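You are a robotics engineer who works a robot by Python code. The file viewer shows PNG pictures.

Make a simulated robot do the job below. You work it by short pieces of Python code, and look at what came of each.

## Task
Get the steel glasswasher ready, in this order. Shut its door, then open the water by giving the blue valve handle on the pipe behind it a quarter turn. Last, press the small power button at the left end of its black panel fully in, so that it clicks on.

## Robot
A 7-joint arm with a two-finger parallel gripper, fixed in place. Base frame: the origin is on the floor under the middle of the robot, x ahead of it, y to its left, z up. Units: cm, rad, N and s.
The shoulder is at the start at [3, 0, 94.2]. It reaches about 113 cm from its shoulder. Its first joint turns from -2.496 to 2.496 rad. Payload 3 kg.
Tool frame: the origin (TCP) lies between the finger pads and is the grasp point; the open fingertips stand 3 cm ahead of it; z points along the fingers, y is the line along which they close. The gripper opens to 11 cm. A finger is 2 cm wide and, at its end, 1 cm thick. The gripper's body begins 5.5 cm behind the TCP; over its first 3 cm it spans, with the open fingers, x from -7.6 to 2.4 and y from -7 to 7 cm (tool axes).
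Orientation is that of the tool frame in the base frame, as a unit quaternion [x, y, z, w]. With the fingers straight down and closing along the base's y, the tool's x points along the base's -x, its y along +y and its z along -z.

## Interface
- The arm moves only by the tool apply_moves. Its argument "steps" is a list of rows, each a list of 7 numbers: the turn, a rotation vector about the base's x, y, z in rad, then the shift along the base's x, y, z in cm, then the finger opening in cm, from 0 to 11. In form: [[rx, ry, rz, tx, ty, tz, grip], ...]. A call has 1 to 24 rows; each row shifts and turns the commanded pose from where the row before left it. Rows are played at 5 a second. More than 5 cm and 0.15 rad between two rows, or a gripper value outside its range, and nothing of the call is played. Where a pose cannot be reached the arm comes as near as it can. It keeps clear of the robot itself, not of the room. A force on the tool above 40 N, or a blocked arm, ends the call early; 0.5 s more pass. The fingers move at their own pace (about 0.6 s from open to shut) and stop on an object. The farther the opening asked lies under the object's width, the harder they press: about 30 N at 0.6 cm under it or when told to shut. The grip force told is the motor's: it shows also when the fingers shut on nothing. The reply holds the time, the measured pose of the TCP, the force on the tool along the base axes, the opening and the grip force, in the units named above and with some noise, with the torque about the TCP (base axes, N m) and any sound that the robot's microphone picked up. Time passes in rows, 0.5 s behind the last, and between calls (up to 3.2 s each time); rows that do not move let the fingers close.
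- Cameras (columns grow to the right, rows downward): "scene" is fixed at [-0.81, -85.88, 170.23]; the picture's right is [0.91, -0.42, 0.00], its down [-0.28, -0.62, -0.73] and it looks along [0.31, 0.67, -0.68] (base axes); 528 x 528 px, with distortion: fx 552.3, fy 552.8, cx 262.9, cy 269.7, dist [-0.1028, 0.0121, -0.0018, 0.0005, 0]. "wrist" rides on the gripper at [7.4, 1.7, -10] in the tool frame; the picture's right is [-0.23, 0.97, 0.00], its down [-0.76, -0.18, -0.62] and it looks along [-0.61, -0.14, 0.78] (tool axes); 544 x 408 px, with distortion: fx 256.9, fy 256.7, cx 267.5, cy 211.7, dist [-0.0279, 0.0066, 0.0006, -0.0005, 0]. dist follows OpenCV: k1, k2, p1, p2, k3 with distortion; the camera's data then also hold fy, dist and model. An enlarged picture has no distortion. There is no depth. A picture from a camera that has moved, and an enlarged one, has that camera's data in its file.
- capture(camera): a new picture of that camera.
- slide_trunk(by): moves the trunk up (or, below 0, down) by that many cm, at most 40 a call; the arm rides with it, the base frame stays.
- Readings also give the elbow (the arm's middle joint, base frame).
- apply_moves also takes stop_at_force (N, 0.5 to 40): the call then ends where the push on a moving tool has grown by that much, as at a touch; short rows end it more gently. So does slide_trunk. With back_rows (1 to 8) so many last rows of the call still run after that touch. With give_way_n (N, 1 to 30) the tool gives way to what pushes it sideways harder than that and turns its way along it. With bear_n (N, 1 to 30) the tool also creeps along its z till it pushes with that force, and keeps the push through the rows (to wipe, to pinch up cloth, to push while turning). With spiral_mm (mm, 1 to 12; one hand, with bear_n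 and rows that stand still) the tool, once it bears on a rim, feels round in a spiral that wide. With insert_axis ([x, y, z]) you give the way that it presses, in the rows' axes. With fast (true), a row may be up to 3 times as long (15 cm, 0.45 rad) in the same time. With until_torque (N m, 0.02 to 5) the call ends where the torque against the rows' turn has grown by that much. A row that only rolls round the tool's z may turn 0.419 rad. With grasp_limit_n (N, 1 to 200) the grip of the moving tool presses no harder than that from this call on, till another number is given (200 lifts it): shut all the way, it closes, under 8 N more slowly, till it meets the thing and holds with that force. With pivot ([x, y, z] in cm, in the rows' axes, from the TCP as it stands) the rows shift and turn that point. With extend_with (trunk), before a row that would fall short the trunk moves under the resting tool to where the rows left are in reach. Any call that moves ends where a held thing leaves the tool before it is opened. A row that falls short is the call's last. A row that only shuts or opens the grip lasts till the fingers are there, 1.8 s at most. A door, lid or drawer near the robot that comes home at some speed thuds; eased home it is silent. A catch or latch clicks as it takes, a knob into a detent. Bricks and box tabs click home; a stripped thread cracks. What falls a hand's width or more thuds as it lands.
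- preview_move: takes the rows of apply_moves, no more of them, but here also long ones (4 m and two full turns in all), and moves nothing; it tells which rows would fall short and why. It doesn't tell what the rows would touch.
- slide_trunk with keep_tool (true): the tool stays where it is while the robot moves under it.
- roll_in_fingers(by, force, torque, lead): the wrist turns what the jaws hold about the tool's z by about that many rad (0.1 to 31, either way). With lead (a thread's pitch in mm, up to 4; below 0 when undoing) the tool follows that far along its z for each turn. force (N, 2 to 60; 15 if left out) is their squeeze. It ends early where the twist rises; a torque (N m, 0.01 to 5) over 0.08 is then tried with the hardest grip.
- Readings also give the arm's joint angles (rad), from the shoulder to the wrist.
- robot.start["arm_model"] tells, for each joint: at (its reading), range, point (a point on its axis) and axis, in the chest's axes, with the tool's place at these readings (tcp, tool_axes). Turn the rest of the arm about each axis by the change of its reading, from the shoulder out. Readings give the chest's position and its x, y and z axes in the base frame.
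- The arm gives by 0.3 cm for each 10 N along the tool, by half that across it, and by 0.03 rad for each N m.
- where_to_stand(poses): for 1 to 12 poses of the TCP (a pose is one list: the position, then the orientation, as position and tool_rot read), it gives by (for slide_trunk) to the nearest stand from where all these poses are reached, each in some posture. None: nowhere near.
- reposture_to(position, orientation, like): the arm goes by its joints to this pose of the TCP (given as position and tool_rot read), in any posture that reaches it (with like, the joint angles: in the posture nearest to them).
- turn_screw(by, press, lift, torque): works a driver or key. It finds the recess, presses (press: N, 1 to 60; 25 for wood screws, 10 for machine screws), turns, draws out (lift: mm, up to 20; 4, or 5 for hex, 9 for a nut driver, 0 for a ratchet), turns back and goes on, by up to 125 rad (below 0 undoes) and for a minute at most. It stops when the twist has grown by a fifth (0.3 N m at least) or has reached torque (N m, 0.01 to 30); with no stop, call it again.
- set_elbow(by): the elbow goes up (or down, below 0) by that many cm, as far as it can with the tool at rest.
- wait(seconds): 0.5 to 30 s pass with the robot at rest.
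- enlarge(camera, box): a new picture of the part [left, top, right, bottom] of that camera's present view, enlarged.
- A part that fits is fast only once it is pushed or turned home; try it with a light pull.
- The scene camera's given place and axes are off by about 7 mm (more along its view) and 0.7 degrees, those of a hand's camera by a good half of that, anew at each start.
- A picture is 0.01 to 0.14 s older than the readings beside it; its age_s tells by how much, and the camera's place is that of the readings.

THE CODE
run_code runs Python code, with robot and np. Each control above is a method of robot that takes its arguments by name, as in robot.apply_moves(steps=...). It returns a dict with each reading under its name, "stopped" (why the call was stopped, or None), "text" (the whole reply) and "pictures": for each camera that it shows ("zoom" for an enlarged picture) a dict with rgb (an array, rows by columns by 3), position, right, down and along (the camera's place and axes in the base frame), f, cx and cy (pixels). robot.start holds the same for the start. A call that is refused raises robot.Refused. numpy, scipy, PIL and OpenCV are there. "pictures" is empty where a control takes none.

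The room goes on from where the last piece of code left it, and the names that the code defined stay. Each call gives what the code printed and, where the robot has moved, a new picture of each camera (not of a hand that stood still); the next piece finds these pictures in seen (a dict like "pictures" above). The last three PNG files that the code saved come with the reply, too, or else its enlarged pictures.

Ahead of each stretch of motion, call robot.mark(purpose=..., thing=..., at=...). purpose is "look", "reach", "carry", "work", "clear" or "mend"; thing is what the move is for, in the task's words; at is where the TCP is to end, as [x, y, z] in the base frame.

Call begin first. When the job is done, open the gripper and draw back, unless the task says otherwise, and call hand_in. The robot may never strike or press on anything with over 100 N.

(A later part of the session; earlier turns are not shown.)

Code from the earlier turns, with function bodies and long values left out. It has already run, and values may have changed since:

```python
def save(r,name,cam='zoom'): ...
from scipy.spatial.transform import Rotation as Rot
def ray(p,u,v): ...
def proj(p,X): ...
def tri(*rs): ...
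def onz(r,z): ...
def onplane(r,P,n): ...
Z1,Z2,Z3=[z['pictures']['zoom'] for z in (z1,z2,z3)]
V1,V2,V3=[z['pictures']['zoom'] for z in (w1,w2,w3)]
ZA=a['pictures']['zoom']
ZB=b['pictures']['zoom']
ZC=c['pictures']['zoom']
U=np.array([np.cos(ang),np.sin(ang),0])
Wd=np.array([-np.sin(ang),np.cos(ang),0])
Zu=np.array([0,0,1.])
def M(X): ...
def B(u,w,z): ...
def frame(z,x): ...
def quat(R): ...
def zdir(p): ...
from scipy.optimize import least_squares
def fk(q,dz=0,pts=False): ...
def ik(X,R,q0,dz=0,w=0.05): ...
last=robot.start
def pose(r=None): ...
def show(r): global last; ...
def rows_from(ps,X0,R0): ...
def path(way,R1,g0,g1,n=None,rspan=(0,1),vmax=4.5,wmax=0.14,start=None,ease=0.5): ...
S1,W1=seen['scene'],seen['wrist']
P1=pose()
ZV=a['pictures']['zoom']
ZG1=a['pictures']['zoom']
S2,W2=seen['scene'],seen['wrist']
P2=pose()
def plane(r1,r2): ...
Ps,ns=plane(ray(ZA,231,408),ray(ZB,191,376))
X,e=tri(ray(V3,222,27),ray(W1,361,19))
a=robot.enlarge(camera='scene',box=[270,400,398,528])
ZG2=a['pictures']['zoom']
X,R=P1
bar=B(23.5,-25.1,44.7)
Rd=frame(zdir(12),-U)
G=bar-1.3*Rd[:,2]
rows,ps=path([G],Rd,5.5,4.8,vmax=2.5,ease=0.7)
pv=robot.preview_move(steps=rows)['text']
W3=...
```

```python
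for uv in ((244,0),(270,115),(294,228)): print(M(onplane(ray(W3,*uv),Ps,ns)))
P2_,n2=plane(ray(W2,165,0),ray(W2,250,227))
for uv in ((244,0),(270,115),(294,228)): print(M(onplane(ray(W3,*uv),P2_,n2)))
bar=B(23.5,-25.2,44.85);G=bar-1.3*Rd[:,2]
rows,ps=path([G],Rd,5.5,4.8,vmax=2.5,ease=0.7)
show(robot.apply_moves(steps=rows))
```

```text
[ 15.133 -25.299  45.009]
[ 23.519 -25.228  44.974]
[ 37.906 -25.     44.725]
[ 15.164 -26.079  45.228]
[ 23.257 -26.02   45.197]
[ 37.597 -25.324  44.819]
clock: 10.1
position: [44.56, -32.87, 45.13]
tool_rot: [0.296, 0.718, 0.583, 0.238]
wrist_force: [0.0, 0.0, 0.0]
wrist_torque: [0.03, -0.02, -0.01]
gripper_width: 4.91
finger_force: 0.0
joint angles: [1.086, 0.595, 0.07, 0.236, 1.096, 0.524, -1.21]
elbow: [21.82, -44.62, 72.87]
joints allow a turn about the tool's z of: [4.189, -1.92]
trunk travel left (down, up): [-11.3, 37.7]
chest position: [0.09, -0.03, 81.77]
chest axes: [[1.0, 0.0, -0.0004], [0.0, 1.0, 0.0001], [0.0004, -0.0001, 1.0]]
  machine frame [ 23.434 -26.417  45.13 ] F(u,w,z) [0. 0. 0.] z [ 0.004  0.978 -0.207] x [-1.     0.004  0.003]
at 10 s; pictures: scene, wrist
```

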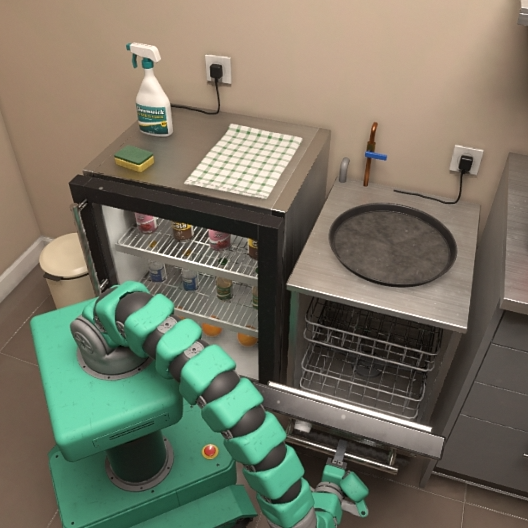

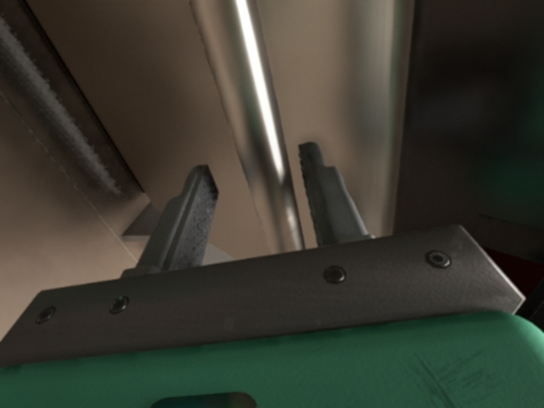

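```python
W4=seen['wrist'];X,R=pose()
print(proj(W4,[X+1.3*R[:,2]]))
for uv in ((223,0),(256,120),(286,250)): print(M(onplane(ray(W4,*uv),Ps,ns)))
H=B(23.5,2.7,11.3)
def arc(X0,R0,H,axis,total,n,g,ease=0.6,turn=1.0):
    t=np.arange(1,n+1)/n;t=(1-ease)*t+ease*(3*t**2-2*t**3)
    ps=[(H+Rot.from_rotvec(axis*total*a).apply(X0-H),Rot.from_rotvec(axis*total*a*turn).as_matrix()@R0,g) for a in t]
    return rows_from(ps,X0,R0),ps
rows,ps=arc(X,R,H,-U,np.radians(26.5),14,1.2)
print(M(ps[-1][0]));pv=robot.preview_move(steps=rows)['text'];print(pv)
if pv.startswith('every'):
    show(robot.apply_moves(steps=[[0,0,0,0,0,0,1.2]]))
    robot.mark(purpose='work',thing='glasswasher door',at=list(map(float,arc(X,R,H,-U,np.radians(30),1,1.2)[1][-1][0])))
    if last['gripper_width']>1.6 and np.linalg.norm(last['wrist_force'])<20:
        show(robot.apply_moves(steps=rows,give_way_n=10))
```

```text
[[268.364 189.157]]
[ 15.579 -25.431  45.247]
[ 19.678 -25.423  45.277]
[ 28.183 -25.156  44.897]
[23.434 -8.263 54.568]
every row is in reach
clock: 10.9
position: [44.47, -33.17, 45.33]
tool_rot: [0.292, 0.719, 0.585, 0.236]
wrist_force: [-4.8, -2.4, 14.6]
mean force: [-2.55, -1.26, 7.44]
wrist_torque: [0.08, 0.03, 0.12]
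gripper_width: 2.15
finger_force: 29.1
joint angles: [1.087, 0.595, 0.07, 0.232, 1.087, 0.529, -1.197]
elbow: [21.74, -44.47, 73.14]
joints allow a turn about the tool's z of: [4.189, -1.92]
trunk travel left (down, up): [-11.3, 37.7]
chest position: [0.04, -0.01, 81.78]
chest axes: [[1.0, 0.0, 0.0003], [0.0, 1.0, -0.0002], [-0.0003, 0.0002, 1.0]]
  machine frame [ 23.58  -26.694  45.33 ] F(u,w,z) [-1.75  -5.073 14.6  ] z [-0.006  0.979 -0.204] x [-1.    -0.005  0.002]
clock: 14.2
position: [56.96, -20.59, 55.06]
tool_rot: [0.342, 0.831, 0.406, 0.167]
wrist_force: [-5.2, -8.7, 7.2]
wrist_torque: [-0.01, 0.2, -0.33]
gripper_width: 2.2
finger_force: 29.2
joint angles: [0.738, 0.4, 0.009, 0.41, 1.363, 0.309, -1.192]
elbow: [36.95, -31.56, 92.54]
joints allow a turn about the tool's z of: [4.189, -1.745]
trunk travel left (down, up): [-11.3, 37.7]
chest position: [0.07, -0.03, 81.77]
chest axes: [[1.0, -0.0001, 0.0], [0.0001, 1.0, 0.0002], [0.0, -0.0002, 1.0]]
  machine frame [23.702 -8.967 55.06 ] F(u,w,z) [ 2.372 -9.854  7.2  ] z [ 0.005  0.789 -0.615] x [-1.     0.006  0.   ]
at 14 s; pictures: scene, wrist
```

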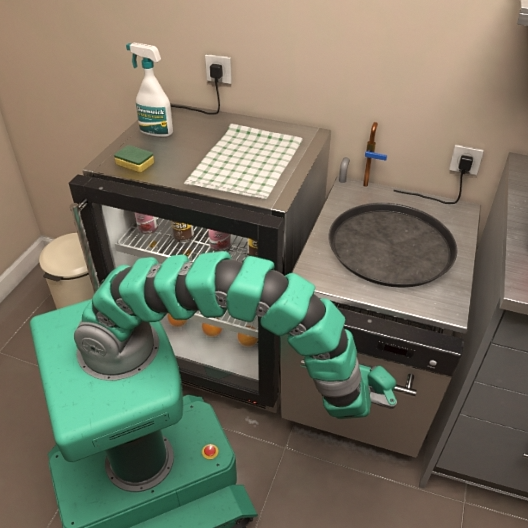

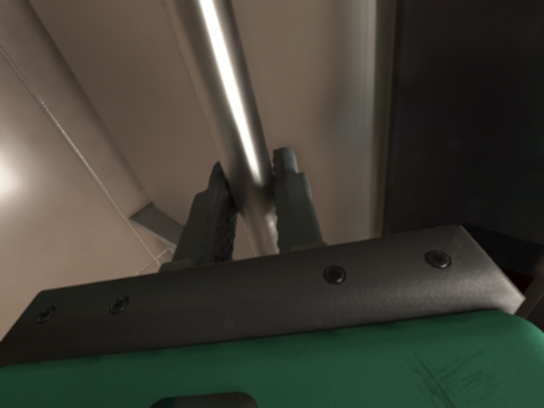

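```python
X,R=pose()
rows,ps=arc(X,R,H,-U,np.radians(5.5),10,1.2,ease=0.0)
print(M(ps[-1][0]))
show(robot.apply_moves(steps=rows,stop_at_force=24))
a=robot.enlarge(camera='scene',box=[370,290,480,400]);save(a,'z1.png')
```

```text
[23.702 -4.719 55.977]
clock: 16.6
position: [59.98, -17.46, 56.01]
tool_rot: [0.35, 0.848, 0.368, 0.152]
wrist_force: [-2.8, -10.5, 9.0]
wrist_torque: [0.33, 0.06, -0.16]
gripper_width: 2.2
finger_force: 28.9
joint angles: [0.644, 0.382, -0.012, 0.412, 1.405, 0.276, -1.096]
elbow: [40.15, -26.98, 94.57]
joints allow a turn about the tool's z of: [4.014, -1.92]
trunk travel left (down, up): [-11.3, 37.7]
chest position: [0.07, -0.04, 81.77]
chest axes: [[1.0, -0.0001, -0.0001], [0.0001, 1.0, 0.0003], [0.0001, -0.0003, 1.0]]
heard: click
  machine frame [23.669 -4.618 56.01 ] F(u,w,z) [ 5.346 -9.461  9.   ] z [ 0.006  0.73  -0.683] x [-1.     0.008 -0.   ]
at 17 s; pictures: scene, wrist, z1.png
```

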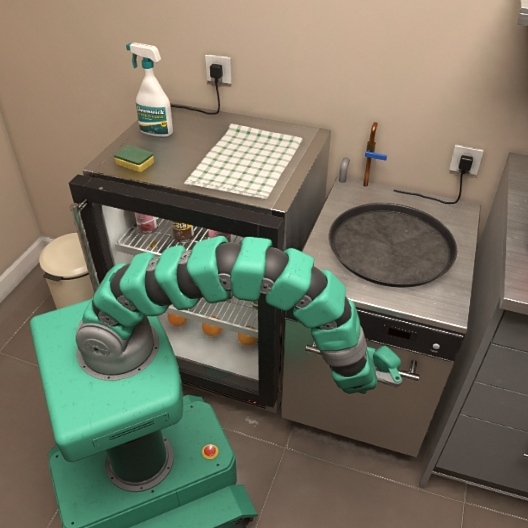

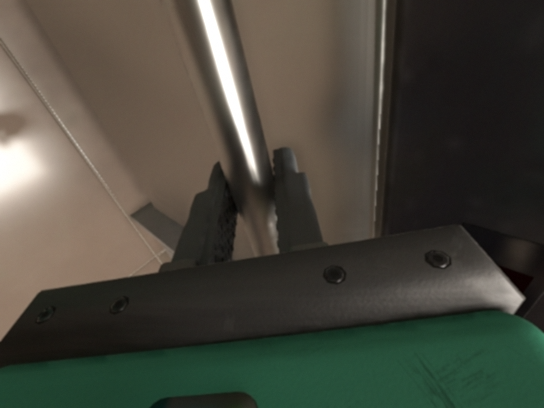

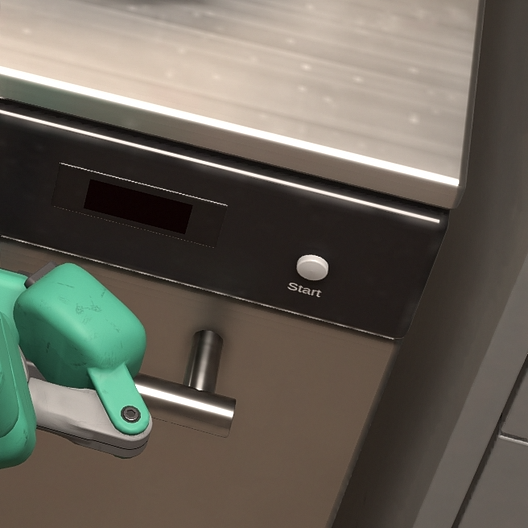

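```python
ZD=a['pictures']['zoom']
for uv in ((442,222),(402,341),(338,527)): print(M(onplane(ray(ZD,*uv),B(44.7,0,0),U)))
print(M(onplane(ray(seen['scene'],417,456),B(44.7,0,0),U)))
d=(Wd*0.985+Zu*0.17)*0.15
show(robot.apply_moves(steps=[[0,0,0,*map(float,d),1.2]]*4,stop_at_force=8))
```

```text
[44.7    1.083 69.027]
[44.7   -0.478 60.999]
[44.7   -2.723 46.742]
[44.7   -0.396 13.291]
clock: 17.8
position: [59.99, -17.45, 56.0]
tool_rot: [0.351, 0.85, 0.364, 0.151]
wrist_force: [-3.9, 1.3, -2.3]
wrist_torque: [0.01, -0.1, 0.02]
gripper_width: 2.2
finger_force: 29.7
joint angles: [0.639, 0.38, -0.009, 0.412, 1.401, 0.274, -1.091]
elbow: [40.45, -26.88, 95.17]
joints allow a turn about the tool's z of: [4.014, -1.92]
trunk travel left (down, up): [-11.3, 37.7]
chest position: [0.1, -0.02, 81.77]
chest axes: [[1.0, -0.0001, -0.0005], [0.0001, 1.0, 0.0], [0.0005, 0.0, 1.0]]
stopped in row 3: the force on the tool changed by as much as was asked; the commanded pose now lies on the row's line, as far along as the tool got
  machine frame [23.669 -4.604 56.   ] F(u,w,z) [-3.696 -1.8   -2.3  ] z [ 0.007  0.724 -0.69 ] x [-1.     0.009 -0.001]
at 18 s; pictures: scene, wrist
```

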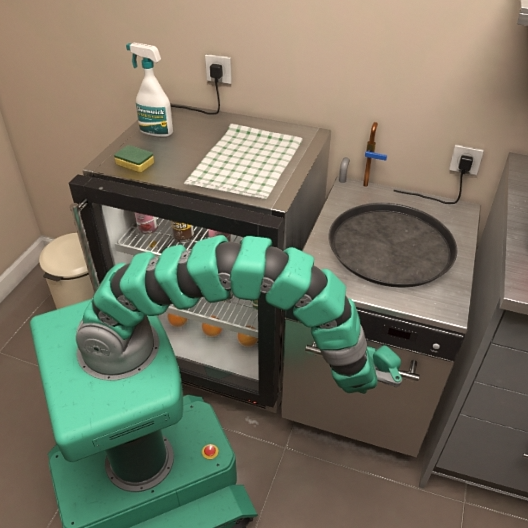

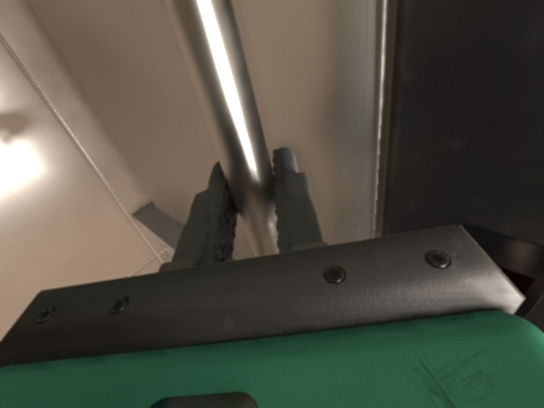

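```python
X,R=pose();Pdoor=(X,R)
back=X-7*R[:,2]-1.0*Wd
robot.mark(purpose='clear',thing='glasswasher door handle',at=list(map(float,back)))
rows,ps=path([X-3*R[:,2],back],R,4.6,4.6,vmax=2.5,ease=0.7)
show(robot.apply_moves(steps=[[0,0,0,0,0,0,4.6]]+rows))
pb=onz(ray(ZC,177,487),73);print('pipe base',M(pb))
for nm,uv in (('brass top',(247,189)),('brass bottom',(238,255)),('pipe top',(258,120))): print(nm,M(onplane(ray(ZV,*uv),pb,Wd)))
for w in (44,45,46,47):
    print(w,[M(onplane(ray(ZV,*uv),B(0,w,0),Wd)) for uv in ((210,246),(207,270),(338,267),(334,293))])
for dz in (-5,0,5):
    q=np.array(last['joint angles'])
    for m,p in (((22,-5,87),35),((18,15,87),15),((14,35,86),0),((14,44,86),0)):
        q,e=ik(B(*m),frame(zdir(p),-U),q,dz,0.3)
    print(dz,q,e);print(np.array([M(p) for p in fk(q,dz,True)[2][6:]]))
```

```text
clock: 19.9
position: [55.7, -21.8, 60.94]
tool_rot: [0.351, 0.849, 0.365, 0.151]
wrist_force: [-0.2, 0.6, -0.4]
wrist_torque: [0.01, 0.04, -0.03]
gripper_width: 4.58
finger_force: 0.2
joint angles: [0.764, 0.339, -0.021, 0.433, 1.285, 0.295, -1.052]
elbow: [35.76, -29.92, 99.81]
joints allow a turn about the tool's z of: [4.014, -2.443]
trunk travel left (down, up): [-11.3, 37.7]
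chest position: [0.1, -0.02, 81.77]
chest axes: [[1.0, -0.0001, -0.0005], [0.0001, 1.0, 0.0], [0.0005, 0.0, 1.0]]
  machine frame [ 23.648 -10.713  60.94 ] F(u,w,z) [-0.563  0.289 -0.4  ] z [ 0.007  0.726 -0.688] x [-1.     0.009 -0.   ]
pipe base [ 9.474 50.351 73.   ]
brass top [ 9.475 50.351 88.028]
brass bottom [ 9.523 50.351 84.276]
pipe top [ 9.504 50.351 91.842]
44 [array([ 8.924, 44.   , 88.221]), array([ 8.946, 44.   , 86.89 ]), array([15.153, 44.   , 88.322]), array([15.179, 44.   , 86.888])]
45 [array([ 8.787, 45.   , 87.635]), array([ 8.809, 45.   , 86.295]), array([15.06 , 45.   , 87.737]), array([15.087, 45.   , 86.293])]
46 [array([ 8.65 , 46.   , 87.049]), array([ 8.672, 46.   , 85.699]), array([14.968, 46.   , 87.152]), array([14.995, 46.   , 85.697])]
47 [array([ 8.513, 47.   , 86.464]), array([ 8.535, 47.   , 85.104]), array([14.875, 47.   , 86.567]), array([14.902, 47.   , 85.102])]
-5 [-0.121  0.489  0.044  0.239  2.236  0.357 -1.035] 0.0050357148041819105
[[ -4.39   -3.408 109.229]
 [  0.216   1.452 106.581]
 [  4.246   5.729 102.422]
 [  7.472   9.18   96.988]
 [ 10.304  12.209  92.218]
 [ 12.711  17.65   88.164]
 [ 13.996  24.396  86.001]
 [ 13.996  30.396  86.001]
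 [ 13.997  43.996  86.001]]
0 [-0.109  0.532  0.033  0.211  2.256  0.36  -1.046] 0.005924473132929066
[[ -3.975  -3.012 110.14 ]
 [  0.466   1.726 107.031]
 [  4.365   5.883 102.63 ]
 [  7.548   9.272  97.133]
 [ 10.342  12.247  92.308]
 [ 12.723  17.658  88.198]
 [ 13.995  24.396  86.002]
 [ 13.996  30.396  86.002]
 [ 13.997  43.996  86.001]]
5 [-0.09   0.581  0.017  0.17   2.263  0.356 -1.035] 0.007857724066827386
[[ -3.768  -3.064 110.448]
 [  0.481   1.557 106.922]
 [  4.27    5.665 102.382]
 [  7.489   9.141  96.96 ]
 [ 10.314  12.192  92.201]
 [ 12.713  17.646  88.159]
 [ 13.994  24.395  86.003]
 [ 13.994  30.395  86.003]
 [ 13.996  43.995  86.002]]
at 20 s; pictures: scene, wrist
```

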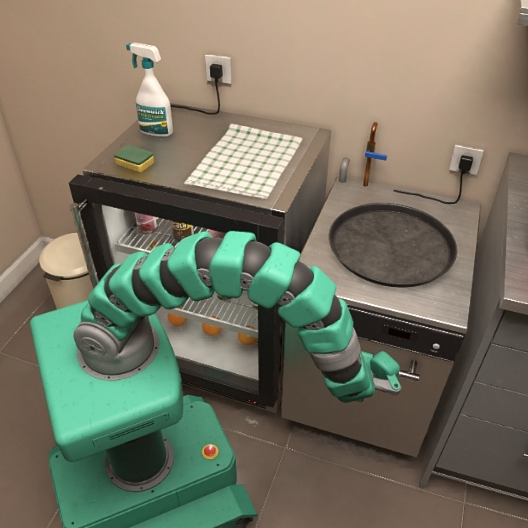

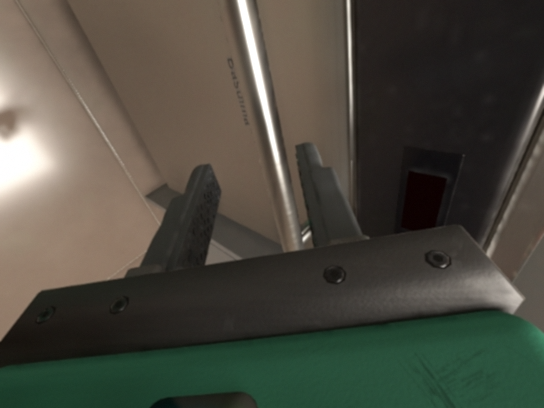

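```python
Rv=frame(zdir(4),-U);prev=B(12.6,37,87.0)
robot.mark(purpose='reach',thing='blue valve handle',at=list(map(float,B(12.6,45.2,86.3))))
show(robot.slide_trunk(by=22))
c=robot.enlarge(camera='scene',box=[270,270,358,358]);save(c,'z1.png');ZP0=c['pictures']['zoom']
rows,ps=path([B(21,3,87.5),B(16,22,88.3),prev],Rv,4.6,4.0,ease=0.5)
print(len(rows));print(np.array([M(p[0]) for p in ps]))
q=np.array(last['joint angles'])
def fridge_clear(P):
    m=np.array([M(p) for p in P]);d=np.stack([np.maximum(m[:,0]+2.5,0),np.maximum(0.5-m[:,1],0),np.maximum(m[:,2]-89.3,0)],1)
    return np.linalg.norm(d,axis=1).min()
for X,R,g in ps:
    q,e=ik(X,R,q,1.2,0.3);print(q,round(fridge_clear(fk(q,1.2,True)[2]),1))
print(robot.preview_move(steps=rows)['text'])
```

```text
clock: 23.2
position: [55.78, -21.78, 82.68]
tool_rot: [0.351, 0.849, 0.365, 0.151]
wrist_force: [0.0, -0.4, 1.0]
wrist_torque: [0.02, 0.0, -0.05]
gripper_width: 4.58
finger_force: 0.1
joint angles: [0.778, 0.339, -0.04, 0.433, 1.306, 0.298, -1.051]
elbow: [35.83, -29.94, 121.52]
trunk travel left (down, up): [-33.3, 15.7]
chest position: [0.17, 0.06, 103.71]
chest axes: [[1.0, 0.0, -0.0005], [0.0, 1.0, 0.0], [0.0005, 0.0, 1.0]]
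  machine frame [ 23.691 -10.643  82.68 ] F(u,w,z) [ 0.28  -0.286  1.   ] z [ 0.007  0.726 -0.688] x [-1.     0.009 -0.   ]
14
[[23.339 -8.676 83.504]
 [22.871 -6.104 84.554]
 [22.284 -3.019 85.723]
 [21.562  0.497 86.86 ]
 [20.675  4.364 87.779]
 [19.623  8.494 88.347]
 [18.468 12.774 88.581]
 [17.293 17.083 88.549]
 [16.179 21.296 88.345]
 [15.194 25.292 88.063]
 [14.347 28.963 87.758]
 [13.63  32.207 87.461]
 [13.045 34.921 87.202]
 [12.6   37.    87.   ]]
[ 0.745  0.336 -0.032  0.436  1.341  0.301 -1.065] 27.4
[ 0.702  0.332 -0.023  0.441  1.386  0.306 -1.081] 26.2
[ 0.648  0.328 -0.011  0.445  1.441  0.312 -1.099] 25.0
[ 0.586  0.327  0.002  0.448  1.506  0.318 -1.122] 24.1
[ 0.515  0.328  0.016  0.45   1.581  0.324 -1.153] 23.2
[ 0.438  0.334  0.03   0.449  1.665  0.332 -1.19 ] 22.1
[ 0.356  0.344  0.044  0.445  1.753  0.342 -1.228] 21.0
[ 0.273  0.358  0.055  0.437  1.84   0.354 -1.259] 19.8
[ 0.193  0.375  0.063  0.423  1.923  0.366 -1.277] 18.7
[ 0.119  0.394  0.067  0.405  1.998  0.378 -1.28 ] 17.7
[ 0.055  0.414  0.068  0.384  2.066  0.387 -1.272] 16.8
[ 0.002  0.434  0.067  0.362  2.125  0.393 -1.257] 15.9
[-0.039  0.452  0.064  0.34   2.174  0.397 -1.238] 15.0
[-0.069  0.467  0.061  0.32   2.211  0.398 -1.22 ] 14.3
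every row is in reach
at 23 s; pictures: scene, wrist, z1.png
```

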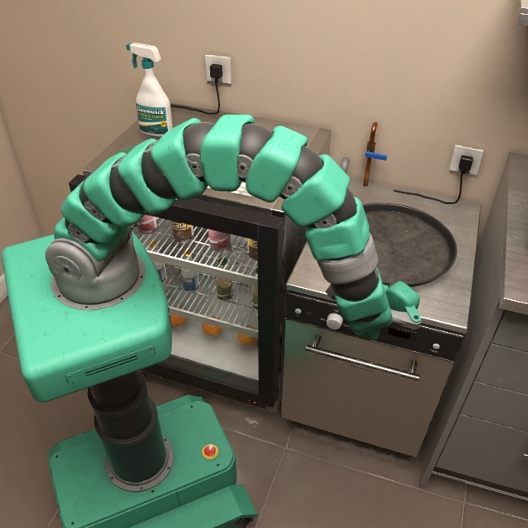

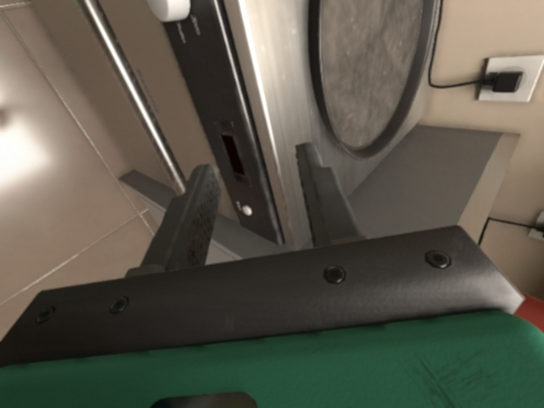

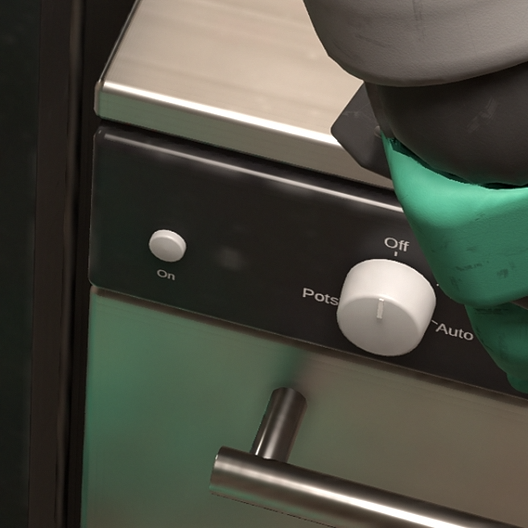

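```python
W5=seen['wrist'];S5=seen['scene']
show(robot.apply_moves(steps=rows))
print('clear',fridge_clear(fk(np.array(last['joint angles']),1.2,True)[2]))
c=robot.enlarge(camera='wrist',box=[170,30,370,180]);save(c,'w1.png');V6=c['pictures']['zoom']
c=robot.enlarge(camera='scene',box=[320,115,420,215]);save(c,'z1.png');Z6=c['pictures']['zoom']
```

```text
clock: 27.1
position: [81.1, 19.94, 87.13]
tool_rot: [0.276, 0.676, 0.633, 0.258]
wrist_force: [-0.2, -0.3, -0.1]
wrist_torque: [-0.03, -0.01, -0.01]
gripper_width: 4.01
finger_force: 0.0
joint angles: [-0.241, 0.468, 0.206, 0.312, 2.077, 0.398, -1.192]
elbow: [51.18, 0.37, 108.31]
joints allow a turn about the tool's z of: [4.189, -2.269]
trunk travel left (down, up): [-33.3, 15.7]
chest position: [0.18, -0.03, 103.88]
chest axes: [[1.0, 0.0, -0.0008], [0.0, 1.0, 0.0], [0.0008, 0.0, 1.0]]
  machine frame [12.592 36.88  87.13 ] F(u,w,z) [ 0.067 -0.354 -0.1  ] z [-0.     0.998 -0.066] x [-1.    -0.     0.001]
clear 14.054911679321467
at 27 s; pictures: scene, wrist, w1.png, z1.png
```

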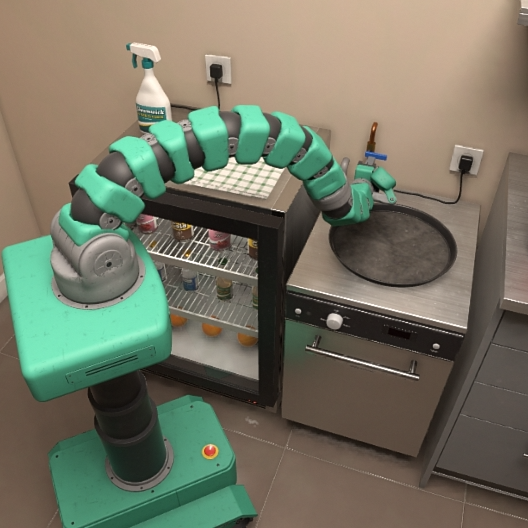

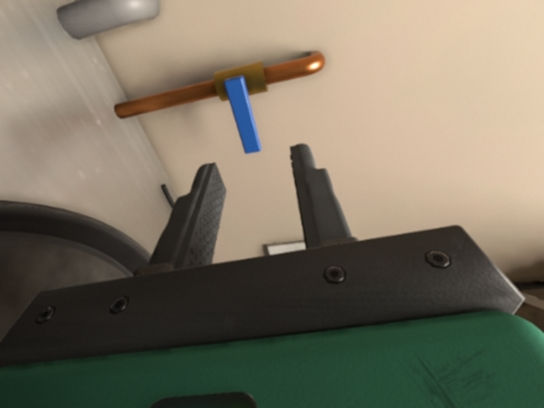

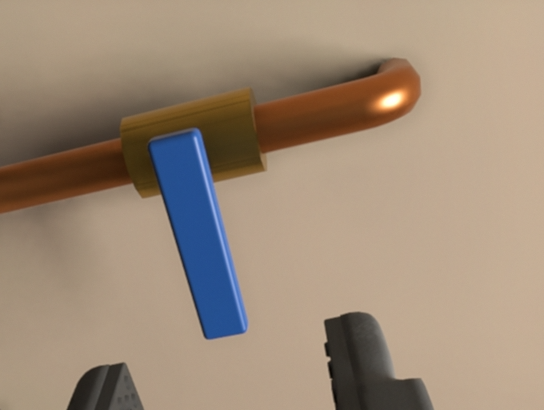

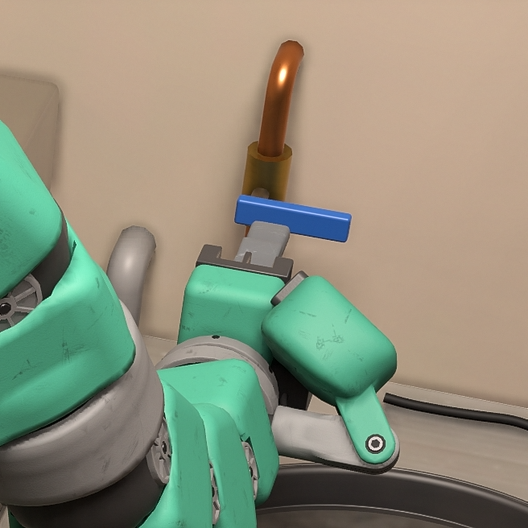

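```python
W6=seen['wrist'];P6=pose();X,R=P6
print('scene tip pred',proj(Z6,[X+R@np.array([x,3.0,3]) for x in (1,-1)]))
print('wrist tip pred',proj(V6,[X+R@np.array([1,y,3]) for y in (2,3,-2,-3)]))
for nm,s,w in (('LT',(237,203),(199,133)),('LB',(234,223),(148,144)),('RT',(351,219),(248,332)),('RB',(348,243),(205,340))):
    Xh,e=tri(ray(Z6,*s),ray(V6,*w));print(nm,M(Xh),e)
Xh,e=tri(ray(Z6,270,151),ray(V6,260,128));print('brass top',M(Xh),e)
Xh,e=tri(ray(ZC,177,487),ray(W6,119,111));print('pipe base',M(Xh),e)
print(M(W6['position']))
```

```text
scene tip pred [[275.088 218.257]
 [312.222 224.948]]
wrist tip pred [[353.821 327.415]
 [403.308 316.857]
 [165.44  367.606]
 [120.6   377.173]]
LT [ 8.6   48.088 85.498] [0.31, 0.31]
LB [ 8.574 48.314 83.998] [0.36, 0.36]
RT [14.943 48.572 85.378] [0.35, 0.35]
RB [14.976 48.577 83.842] [0.32, 0.32]
brass top [ 9.532 52.239 86.736] [0.36, 0.36]
pipe base [ 9.424 50.532 72.724] [0.13, 0.13]
[ 5.325 27.035 89.37 ]
at 27 s; pictures: none, as the robot has not moved
```

```python
c=robot.enlarge(camera='wrist',box=[180,110,340,230]);save(c,'w1.png');V7=c['pictures']['zoom']
c=robot.enlarge(camera='scene',box=[345,135,395,185]);save(c,'z1.png');Z7=c['pictures']['zoom']
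c=robot.enlarge(camera='scene',box=[275,270,475,470]);save(c,'z2.png');Z8=c['pictures']['zoom']
print(V7['f'],Z7['f'],proj(V7,[X+R@np.array([x,y,3]) for y in (2,-2) for x in (1,-1)]))
```

```text
867.3 5708.7 [[409.964 135.653]
 [426.864 240.077]
 [171.762 186.473]
 [206.529 283.231]]
at 27 s; pictures: w1.png, z1.png, z2.png
```

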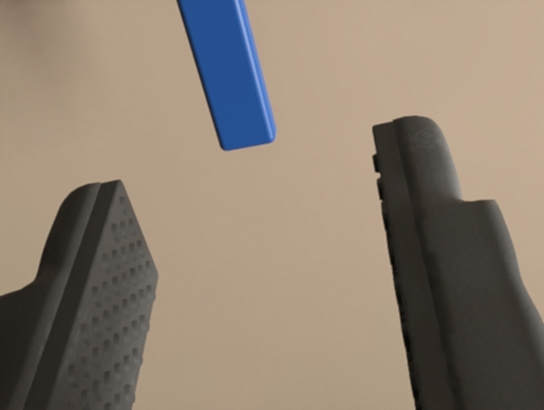

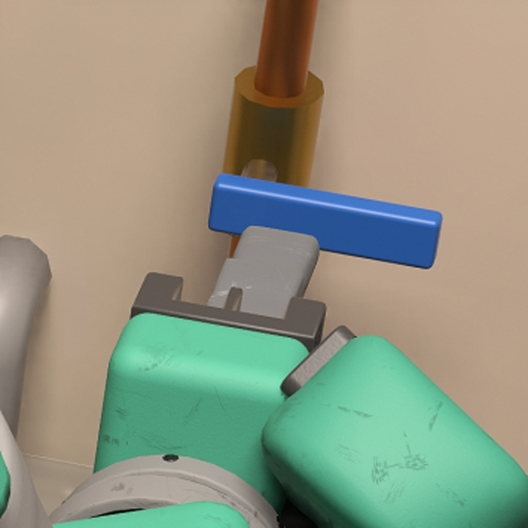

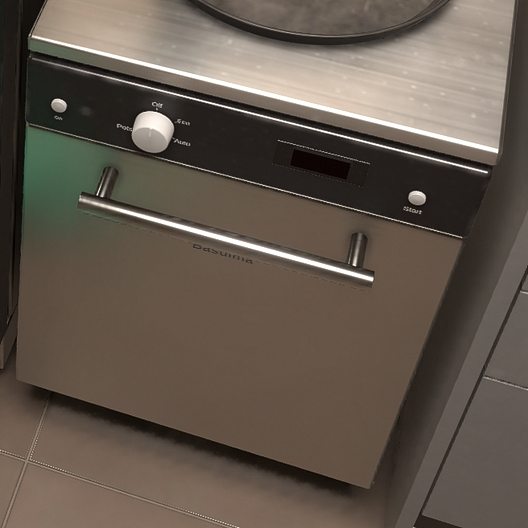

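```python
def corr(p,d):
    C=np.stack([p['right'],p['down'],p['along']],1);C2=C@Rot.from_rotvec(d[:3]).as_matrix()
    o=dict(p);o['position']=np.array(p['position'])+C@d[3:6];o['right'],o['down'],o['along']=C2.T;return o
def is_scene(p): return abs(p['position'][2]-170.23)<0.01
def tl(P,v): return P[0]+P[1]@np.array(v,float)
known=[(V7,tl(P6,(0.97,2.08,3)),(373,126),3),(V7,tl(P6,(0.97,-2.08,3)),(120,180),3),(V7,tl(P6,(-0.97,-2.08,3)),(158,275),3),
 (Z7,tl(P6,(0,2.95,2.92)),(283,230),4),(ZG2,tl(P2,(0,3.7,2.92)),(264,263),2),(ZG1,tl(P1,(0,-6.45,2.92)),(326,486),3),(ZG1,tl(P1,(0,5.58,3)),(170,301),3)]
pts={'FL':[(Z3,(55,303),2),(V3,(222,27),2),(W1,(361,19),1.5)],
 'FR':[(Z3,(433,396),2),(V1,(254,313),2),(W5,(310,246),4)],
 'door':[(V1,(104,196),2),(W1,(38,177),2),(ZB,(441,323),5)],
 'barR':[(ZB,(191,376),4),(W2,(251,229),2),(W3,(294,229),2)],
 'LT':[(Z7,(214,186),3),(V6,(199,134),2.5)],'LB':[(Z7,(208,230),3),(V6,(148,145),2.5)],
 'RT':[(Z7,(440,223),3),(V6,(246,334),2.5)],'RB':[(Z7,(434,270),3),(V6,(205,340),2.5)],
 'brass':[(Z7,(280,85),4),(V6,(260,128),4)],'pipe':[(ZC,(177,486),4),(W6,(119,111),1.5)],
 'start':[(Z8,(416,200),1.5),(W5,(246,211),1.5)],
 'sockBL':[(S5,(449,170),1),(W5,(488,58),2)],'sockBR':[(S5,(476,176),1),(W5,(478,99),2)],'sockTR':[(S5,(483,151),1),(W5,(529,102),2)]}
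def bundle():
    names=list(pts);X0=np.array([tri(*[ray(p,*uv) for p,uv,s in pts[n]])[0] for n in names])
    def res(x):
        ds,dw=x[:6],x[6:12];Xs=dict(zip(names,x[12:].reshape(-1,3)));r=[ds[:3]/0.01,ds[3:]/np.array([.6,.6,1.]),dw[:3]/0.007,dw[3:]/0.4]
        for p,Xk,uv,s in known: r.append((proj(corr(p,ds if is_scene(p) else dw),Xk)[0]-uv)/s)
        for n in names:
            for p,uv,s in pts[n]: r.append((proj(corr(p,ds if is_scene(p) else dw),Xs[n])[0]-uv)/s)
        r.append(np.array([Xs['FL'][2]-Xs['FR'][2],Xs['FL'][2]-Xs['pipe'][2]])/0.3)
        r.append((Xs['brass']-Xs['pipe'])[:2]/0.2);r.append(np.array([Xs['LT'][2]-Xs['RT'][2],Xs['LB'][2]-Xs['RB'][2]])/0.1)
        return np.concatenate(r)
    s=least_squares(res,np.r_[np.zeros(12),X0.ravel()],loss='soft_l1')
    print('scene',np.degrees(s.x[:3]),s.x[3:6],'wrist',np.degrees(s.x[6:9]),s.x[9:12]);print(np.round(s.fun,1))
    out=dict(zip(names,s.x[12:].reshape(-1,3)))
    for n in names: print(n,M(out[n]))
    return s.x[:6],s.x[6:12],out
dS,dW,PT=bundle()
```

```text
scene [0.113 0.364 0.365] [-0.175  0.193 -0.297] wrist [-0.44   0.447 -0.359] [ 0.627 -0.004  0.218]
[ 0.2  0.6  0.6 -0.3  0.3 -0.3 -1.1  1.1 -0.9  1.6 -0.   0.5 -0.3  0.3
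  0.5 -0.5  0.2 -0.2  0.4  0.3  0.2  0.2 -0.5  0.  -0.1  0.  -0.2  0.3
 -0.4  0.4  0.3 -0.1 -0.2 -0.1  0.5  0.5 -3.3  1.4 -0.3  0.2  0.2 -0.2
 -0.  -0.  -0.  -0.3 -0.5  0.1  0.2  0.3  0.1 -0.2 -0.6  0.1  0.3  0.
 -0.4 -0.1 -0.1  0.1  0.7 -0.1 -0.2 -0.3  0.2  0.3 -0.2 -0.1  0.   0.2
  0.  -0.   0.  -0.   0.1 -0.1 -0.2 -0.   0.2  0.2  0.1 -0.3 -0.  -0.
 -0.   0.   0.3  0.3  0.2 -0.4 -0.   0.2  0.1  0.1  0.6  0.4]
FL [ 0.27   1.215 71.961]
FR [45.641  0.991 71.975]
door [ 45.496 -28.513  60.102]
barR [ 37.813 -25.695  45.771]
LT [ 9.428 48.775 85.766]
LB [ 9.429 48.985 84.194]
RT [15.836 48.942 85.704]
RB [15.869 49.067 84.152]
brass [10.375 52.541 87.138]
pipe [10.372 52.523 71.909]
start [39.928 -0.204 64.154]
sockBL [34.45  55.13  81.255]
sockBR [42.391 54.302 81.507]
sockTR [42.429 54.225 89.945]
at 27 s; pictures: none, as the robot has not moved
```

```python
Rv=frame(zdir(3),-U);Gv=B(13.5,47.5,85.1)
robot.mark(purpose='reach',thing='blue valve handle',at=list(map(float,Gv)))
rows,ps=path([Gv-3.5*Rv[:,2],Gv],Rv,4.0,4.0,vmax=2.3,ease=0.7)
show(robot.apply_moves(steps=rows))
print('clear',fridge_clear(fk(np.array(last['joint angles']),1.2,True)[2]))
P7=pose()
c=robot.enlarge(camera='wrist',box=[130,60,390,255]);save(c,'w1.png');V8=c['pictures']['zoom']
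c=robot.enlarge(camera='scene',box=[345,125,405,185]);save(c,'z1.png');Z9=c['pictures']['zoom']
print(proj(corr(V8,dW),[PT[n] for n in ('LT','LB','RT','RB','brass')]))
print(proj(corr(Z9,dS),[tl(P7,(0,2.95,2.92))]))
```

```text
clock: 29.0
position: [89.36, 26.95, 85.36]
tool_rot: [0.275, 0.673, 0.636, 0.258]
wrist_force: [0.9, 0.5, 0.3]
wrist_torque: [0.01, 0.0, 0.04]
gripper_width: 4.01
finger_force: 0.0
joint angles: [-0.187, 0.569, 0.054, 0.145, 2.178, 0.309, -0.887]
elbow: [54.01, 6.18, 101.05]
joints allow a turn about the tool's z of: [3.84, -2.443]
trunk travel left (down, up): [-33.3, 15.7]
chest position: [0.07, -0.04, 103.5]
chest axes: [[1.0, 0.0, -0.0008], [0.0, 1.0, 0.0], [0.0008, 0.0, 1.0]]
  machine frame [13.588 47.668 85.36 ] F(u,w,z) [0.293 0.987 0.3  ] z [-0.002  0.998 -0.058] x [-1.    -0.001  0.003]
clear 11.375997582775964
[[227.781  95.035]
 [157.024 107.978]
 [293.386 329.829]
 [240.43  335.039]
 [308.812  75.786]]
[[319.613 174.208]]
at 29 s; pictures: scene, wrist, w1.png, z1.png
```

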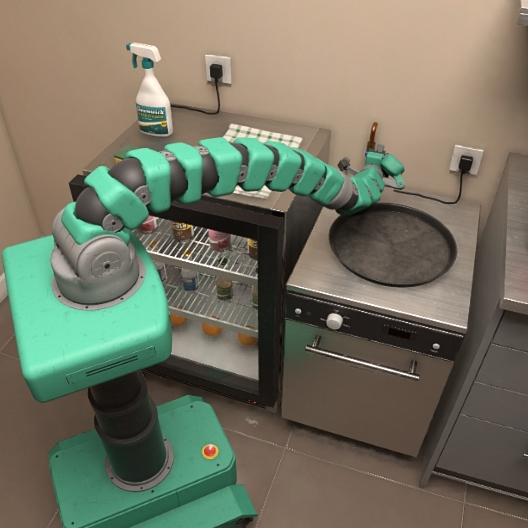

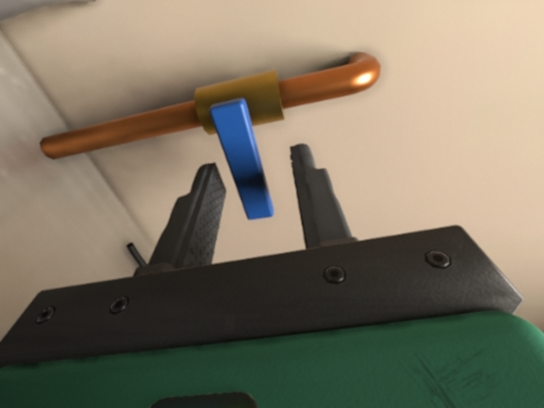

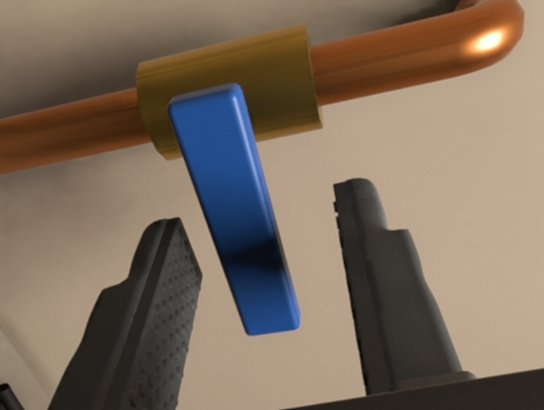

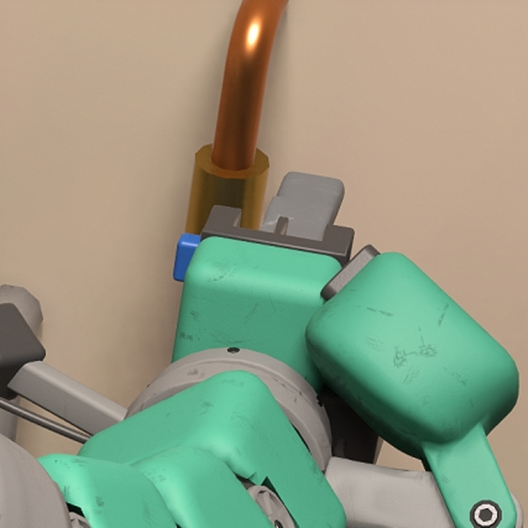

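```python
pts['LT'].append((V8,(238,89),3));pts['LB'].append((V8,(167,103),3));pts['RT'].append((V8,(298,330),3));pts['RB'].append((V8,(247,336),3));pts['brass'].append((V8,(315,76),4))
pts['pipe'].append((seen['wrist'],(47,148),2))
known.append((Z9,tl(P7,(0,2.95,2.92)),(316,177),4))
dS,dW,PT=bundle()
X,R=P7
for n in ('LT','LB','RT','RB','brass'): print(n,R.T@(PT[n]-X))
```

```text
scene [0.211 0.382 0.36 ] [-0.221  0.395 -0.336] wrist [-0.404  0.87  -0.062] [0.497 0.012 0.239]
[ 0.4  0.7  0.6 -0.4  0.7 -0.3 -1.   2.2 -0.2  1.2  0.   0.6 -0.1 -0.1
  0.5 -0.5  0.3 -0.1  0.2  1.1  0.3  0.4 -0.5  0.1 -0.1  0.2  0.7  0.1
 -0.4  0.  -0.9  0.4  0.5 -0.1 -0.3 -0.2  0.1  0.8 -3.5  1.1 -0.5  0.5
  0.5 -0.  -0.2  0.1 -0.  -0.3 -0.6  0.2  0.3  0.2  0.1 -0.6  0.  -0.7
 -1.   1.   0.3 -0.4  0.3 -0.8 -1.   0.7 -0.1  0.3  1.1 -0.1  0.  -0.1
 -0.2 -0.2  0.7  0.4 -0.5 -0.1 -0.2  0.   0.3  0.2 -0.2 -0.1 -0.1  0.2
 -0.6  0.1  0.6 -0.2  0.2 -0.3 -0.6 -0.   0.   0.   0.  -0.1 -0.2 -0.2
 -0.2  0.3  0.1  0.1  0.1 -0.2  0.2 -0.3  0.1 -0.   0.8  0.3]
FL [ 0.189  1.358 71.944]
FR [45.64   1.174 71.871]
door [ 45.515 -28.263  59.645]
barR [ 37.791 -25.717  45.875]
LT [ 9.423 48.835 85.884]
LB [ 9.427 49.05  84.315]
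RT [15.852 48.93  85.809]
RB [15.883 49.03  84.284]
brass [10.398 52.475 87.283]
pipe [10.376 52.457 72.039]
start [39.937 -0.137 64.174]
sockBL [34.368 54.275 81.916]
sockBR [42.269 53.509 82.141]
sockTR [42.314 53.452 90.509]
LT [4.165 0.58  1.142]
LB [ 4.157 -0.974  1.447]
RT [-2.264  0.526  1.231]
RB [-2.299 -0.991  1.418]
brass [3.188 2.189 4.694]
at 29 s; pictures: none, as the robot has not moved
```

```python
piv=B(10.3,49.3,85.07)
show(robot.apply_moves(steps=[[0,0,0,0,0,-0.2,2.6],[0,0,0,0,0,0,0.6]]))
X,R=pose();Pg=(X,R)
robot.mark(purpose='work',thing='blue valve handle',at=list(map(float,arc(X,R,piv,-Wd,np.pi/2,1,0.6)[1][-1][0])))
if 1.1<last['gripper_width']<1.9:
    rows,ps=arc(X,R,piv,-Wd,0.27,3,0.6,ease=0)
    show(robot.apply_moves(steps=rows,stop_at_force=18))
    print('clear',fridge_clear(fk(np.array(last['joint angles']),1.2,True)[2]))
```

```text
clock: 29.6
position: [89.3, 26.99, 85.25]
tool_rot: [0.273, 0.673, 0.636, 0.261]
wrist_force: [-1.9, -1.3, -0.8]
wrist_torque: [-0.06, 0.01, 0.07]
gripper_width: 1.59
finger_force: 29.7
joint angles: [-0.19, 0.571, 0.056, 0.143, 2.182, 0.309, -0.894]
elbow: [53.81, 6.18, 100.6]
joints allow a turn about the tool's z of: [3.84, -2.443]
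trunk travel left (down, up): [-33.3, 15.7]
chest position: [0.07, -0.04, 103.49]
chest axes: [[1.0, 0.0, -0.0009], [0.0, 1.0, 0.0], [0.0009, 0.0, 1.0]]
  machine frame [13.518 47.654 85.25 ] F(u,w,z) [-0.448 -2.258 -0.8  ] z [-0.     0.998 -0.055] x [-1.    -0.    -0.004]
clock: 30.7
position: [89.2, 27.02, 85.9]
tool_rot: [0.184, 0.701, 0.594, 0.348]
wrist_force: [1.7, -2.8, -1.9]
wrist_torque: [0.19, -0.22, 0.07]
gripper_width: 1.59
finger_force: 29.9
joint angles: [-0.272, 0.562, 0.108, 0.154, 2.187, 0.318, -1.169]
elbow: [53.82, 7.04, 101.96]
joints allow a turn about the tool's z of: [4.189, -2.094]
trunk travel left (down, up): [-33.3, 15.7]
chest position: [0.12, -0.04, 103.49]
chest axes: [[1.0, 0.0, -0.0014], [0.0, 1.0, 0.0], [0.0014, 0.0, 1.0]]
  machine frame [13.425 47.606 85.9  ] F(u,w,z) [ 3.174 -0.811 -1.9  ] z [ 0.012  0.999 -0.051] x [-0.963 -0.003 -0.27 ]
clear 11.167136860097946
at 31 s; pictures: scene, wrist
```

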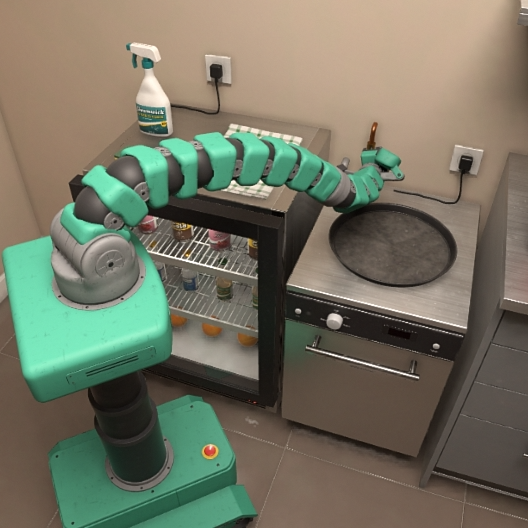

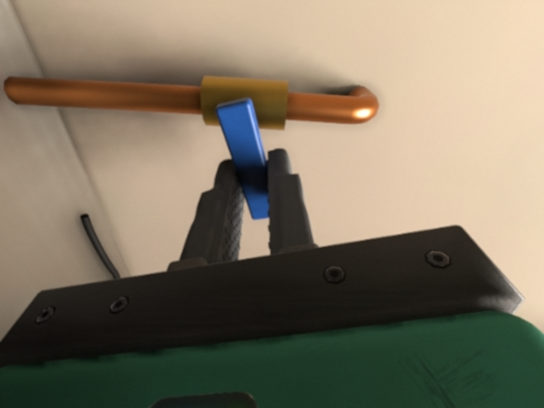

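```python
Xc,Rc,_=ps[-1]
rows,ps2=arc(Xc,Rc,piv,-Wd,np.pi/2-0.27+0.015,12,0.6,ease=0.5)
pv=robot.preview_move(steps=rows)['text'];print(pv)
if pv.startswith('every'):
    show(robot.apply_moves(steps=rows,until_torque=0.7))
    print('clear',fridge_clear(fk(np.array(last['joint angles']),1.2,True)[2]))
    c=robot.enlarge(camera='wrist',box=[130,40,390,235]);save(c,'w1.png');V9=c['pictures']['zoom']
    c=robot.enlarge(camera='scene',box=[335,110,415,190]);save(c,'z1.png')
```

```text
every row is in reach
clock: 33.8
position: [86.98, 29.3, 88.1]
tool_rot: [-0.255, 0.659, 0.254, 0.66]
wrist_force: [8.6, -7.3, 2.9]
wrist_torque: [0.31, 0.45, 0.11]
gripper_width: 1.57
finger_force: 29.8
joint angles: [-0.733, 0.576, 0.382, 0.141, 2.217, 0.344, -2.391]
elbow: [49.71, 12.72, 101.73]
joints allow a turn about the tool's z of: [5.76, -0.873]
trunk travel left (down, up): [-33.3, 15.7]
chest position: [0.11, -0.02, 103.93]
chest axes: [[1.0, 0.0, -0.0011], [0.0, 1.0, 0.0002], [0.0011, -0.0002, 1.0]]
  machine frame [10.244 47.682 88.1  ] F(u,w,z) [11.252  0.801  2.9  ] z [0.059 0.998 0.001] x [ 0.002  0.001 -1.   ]
clear 7.240832526150806
at 34 s; pictures: scene, wrist, w1.png, z1.png
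```

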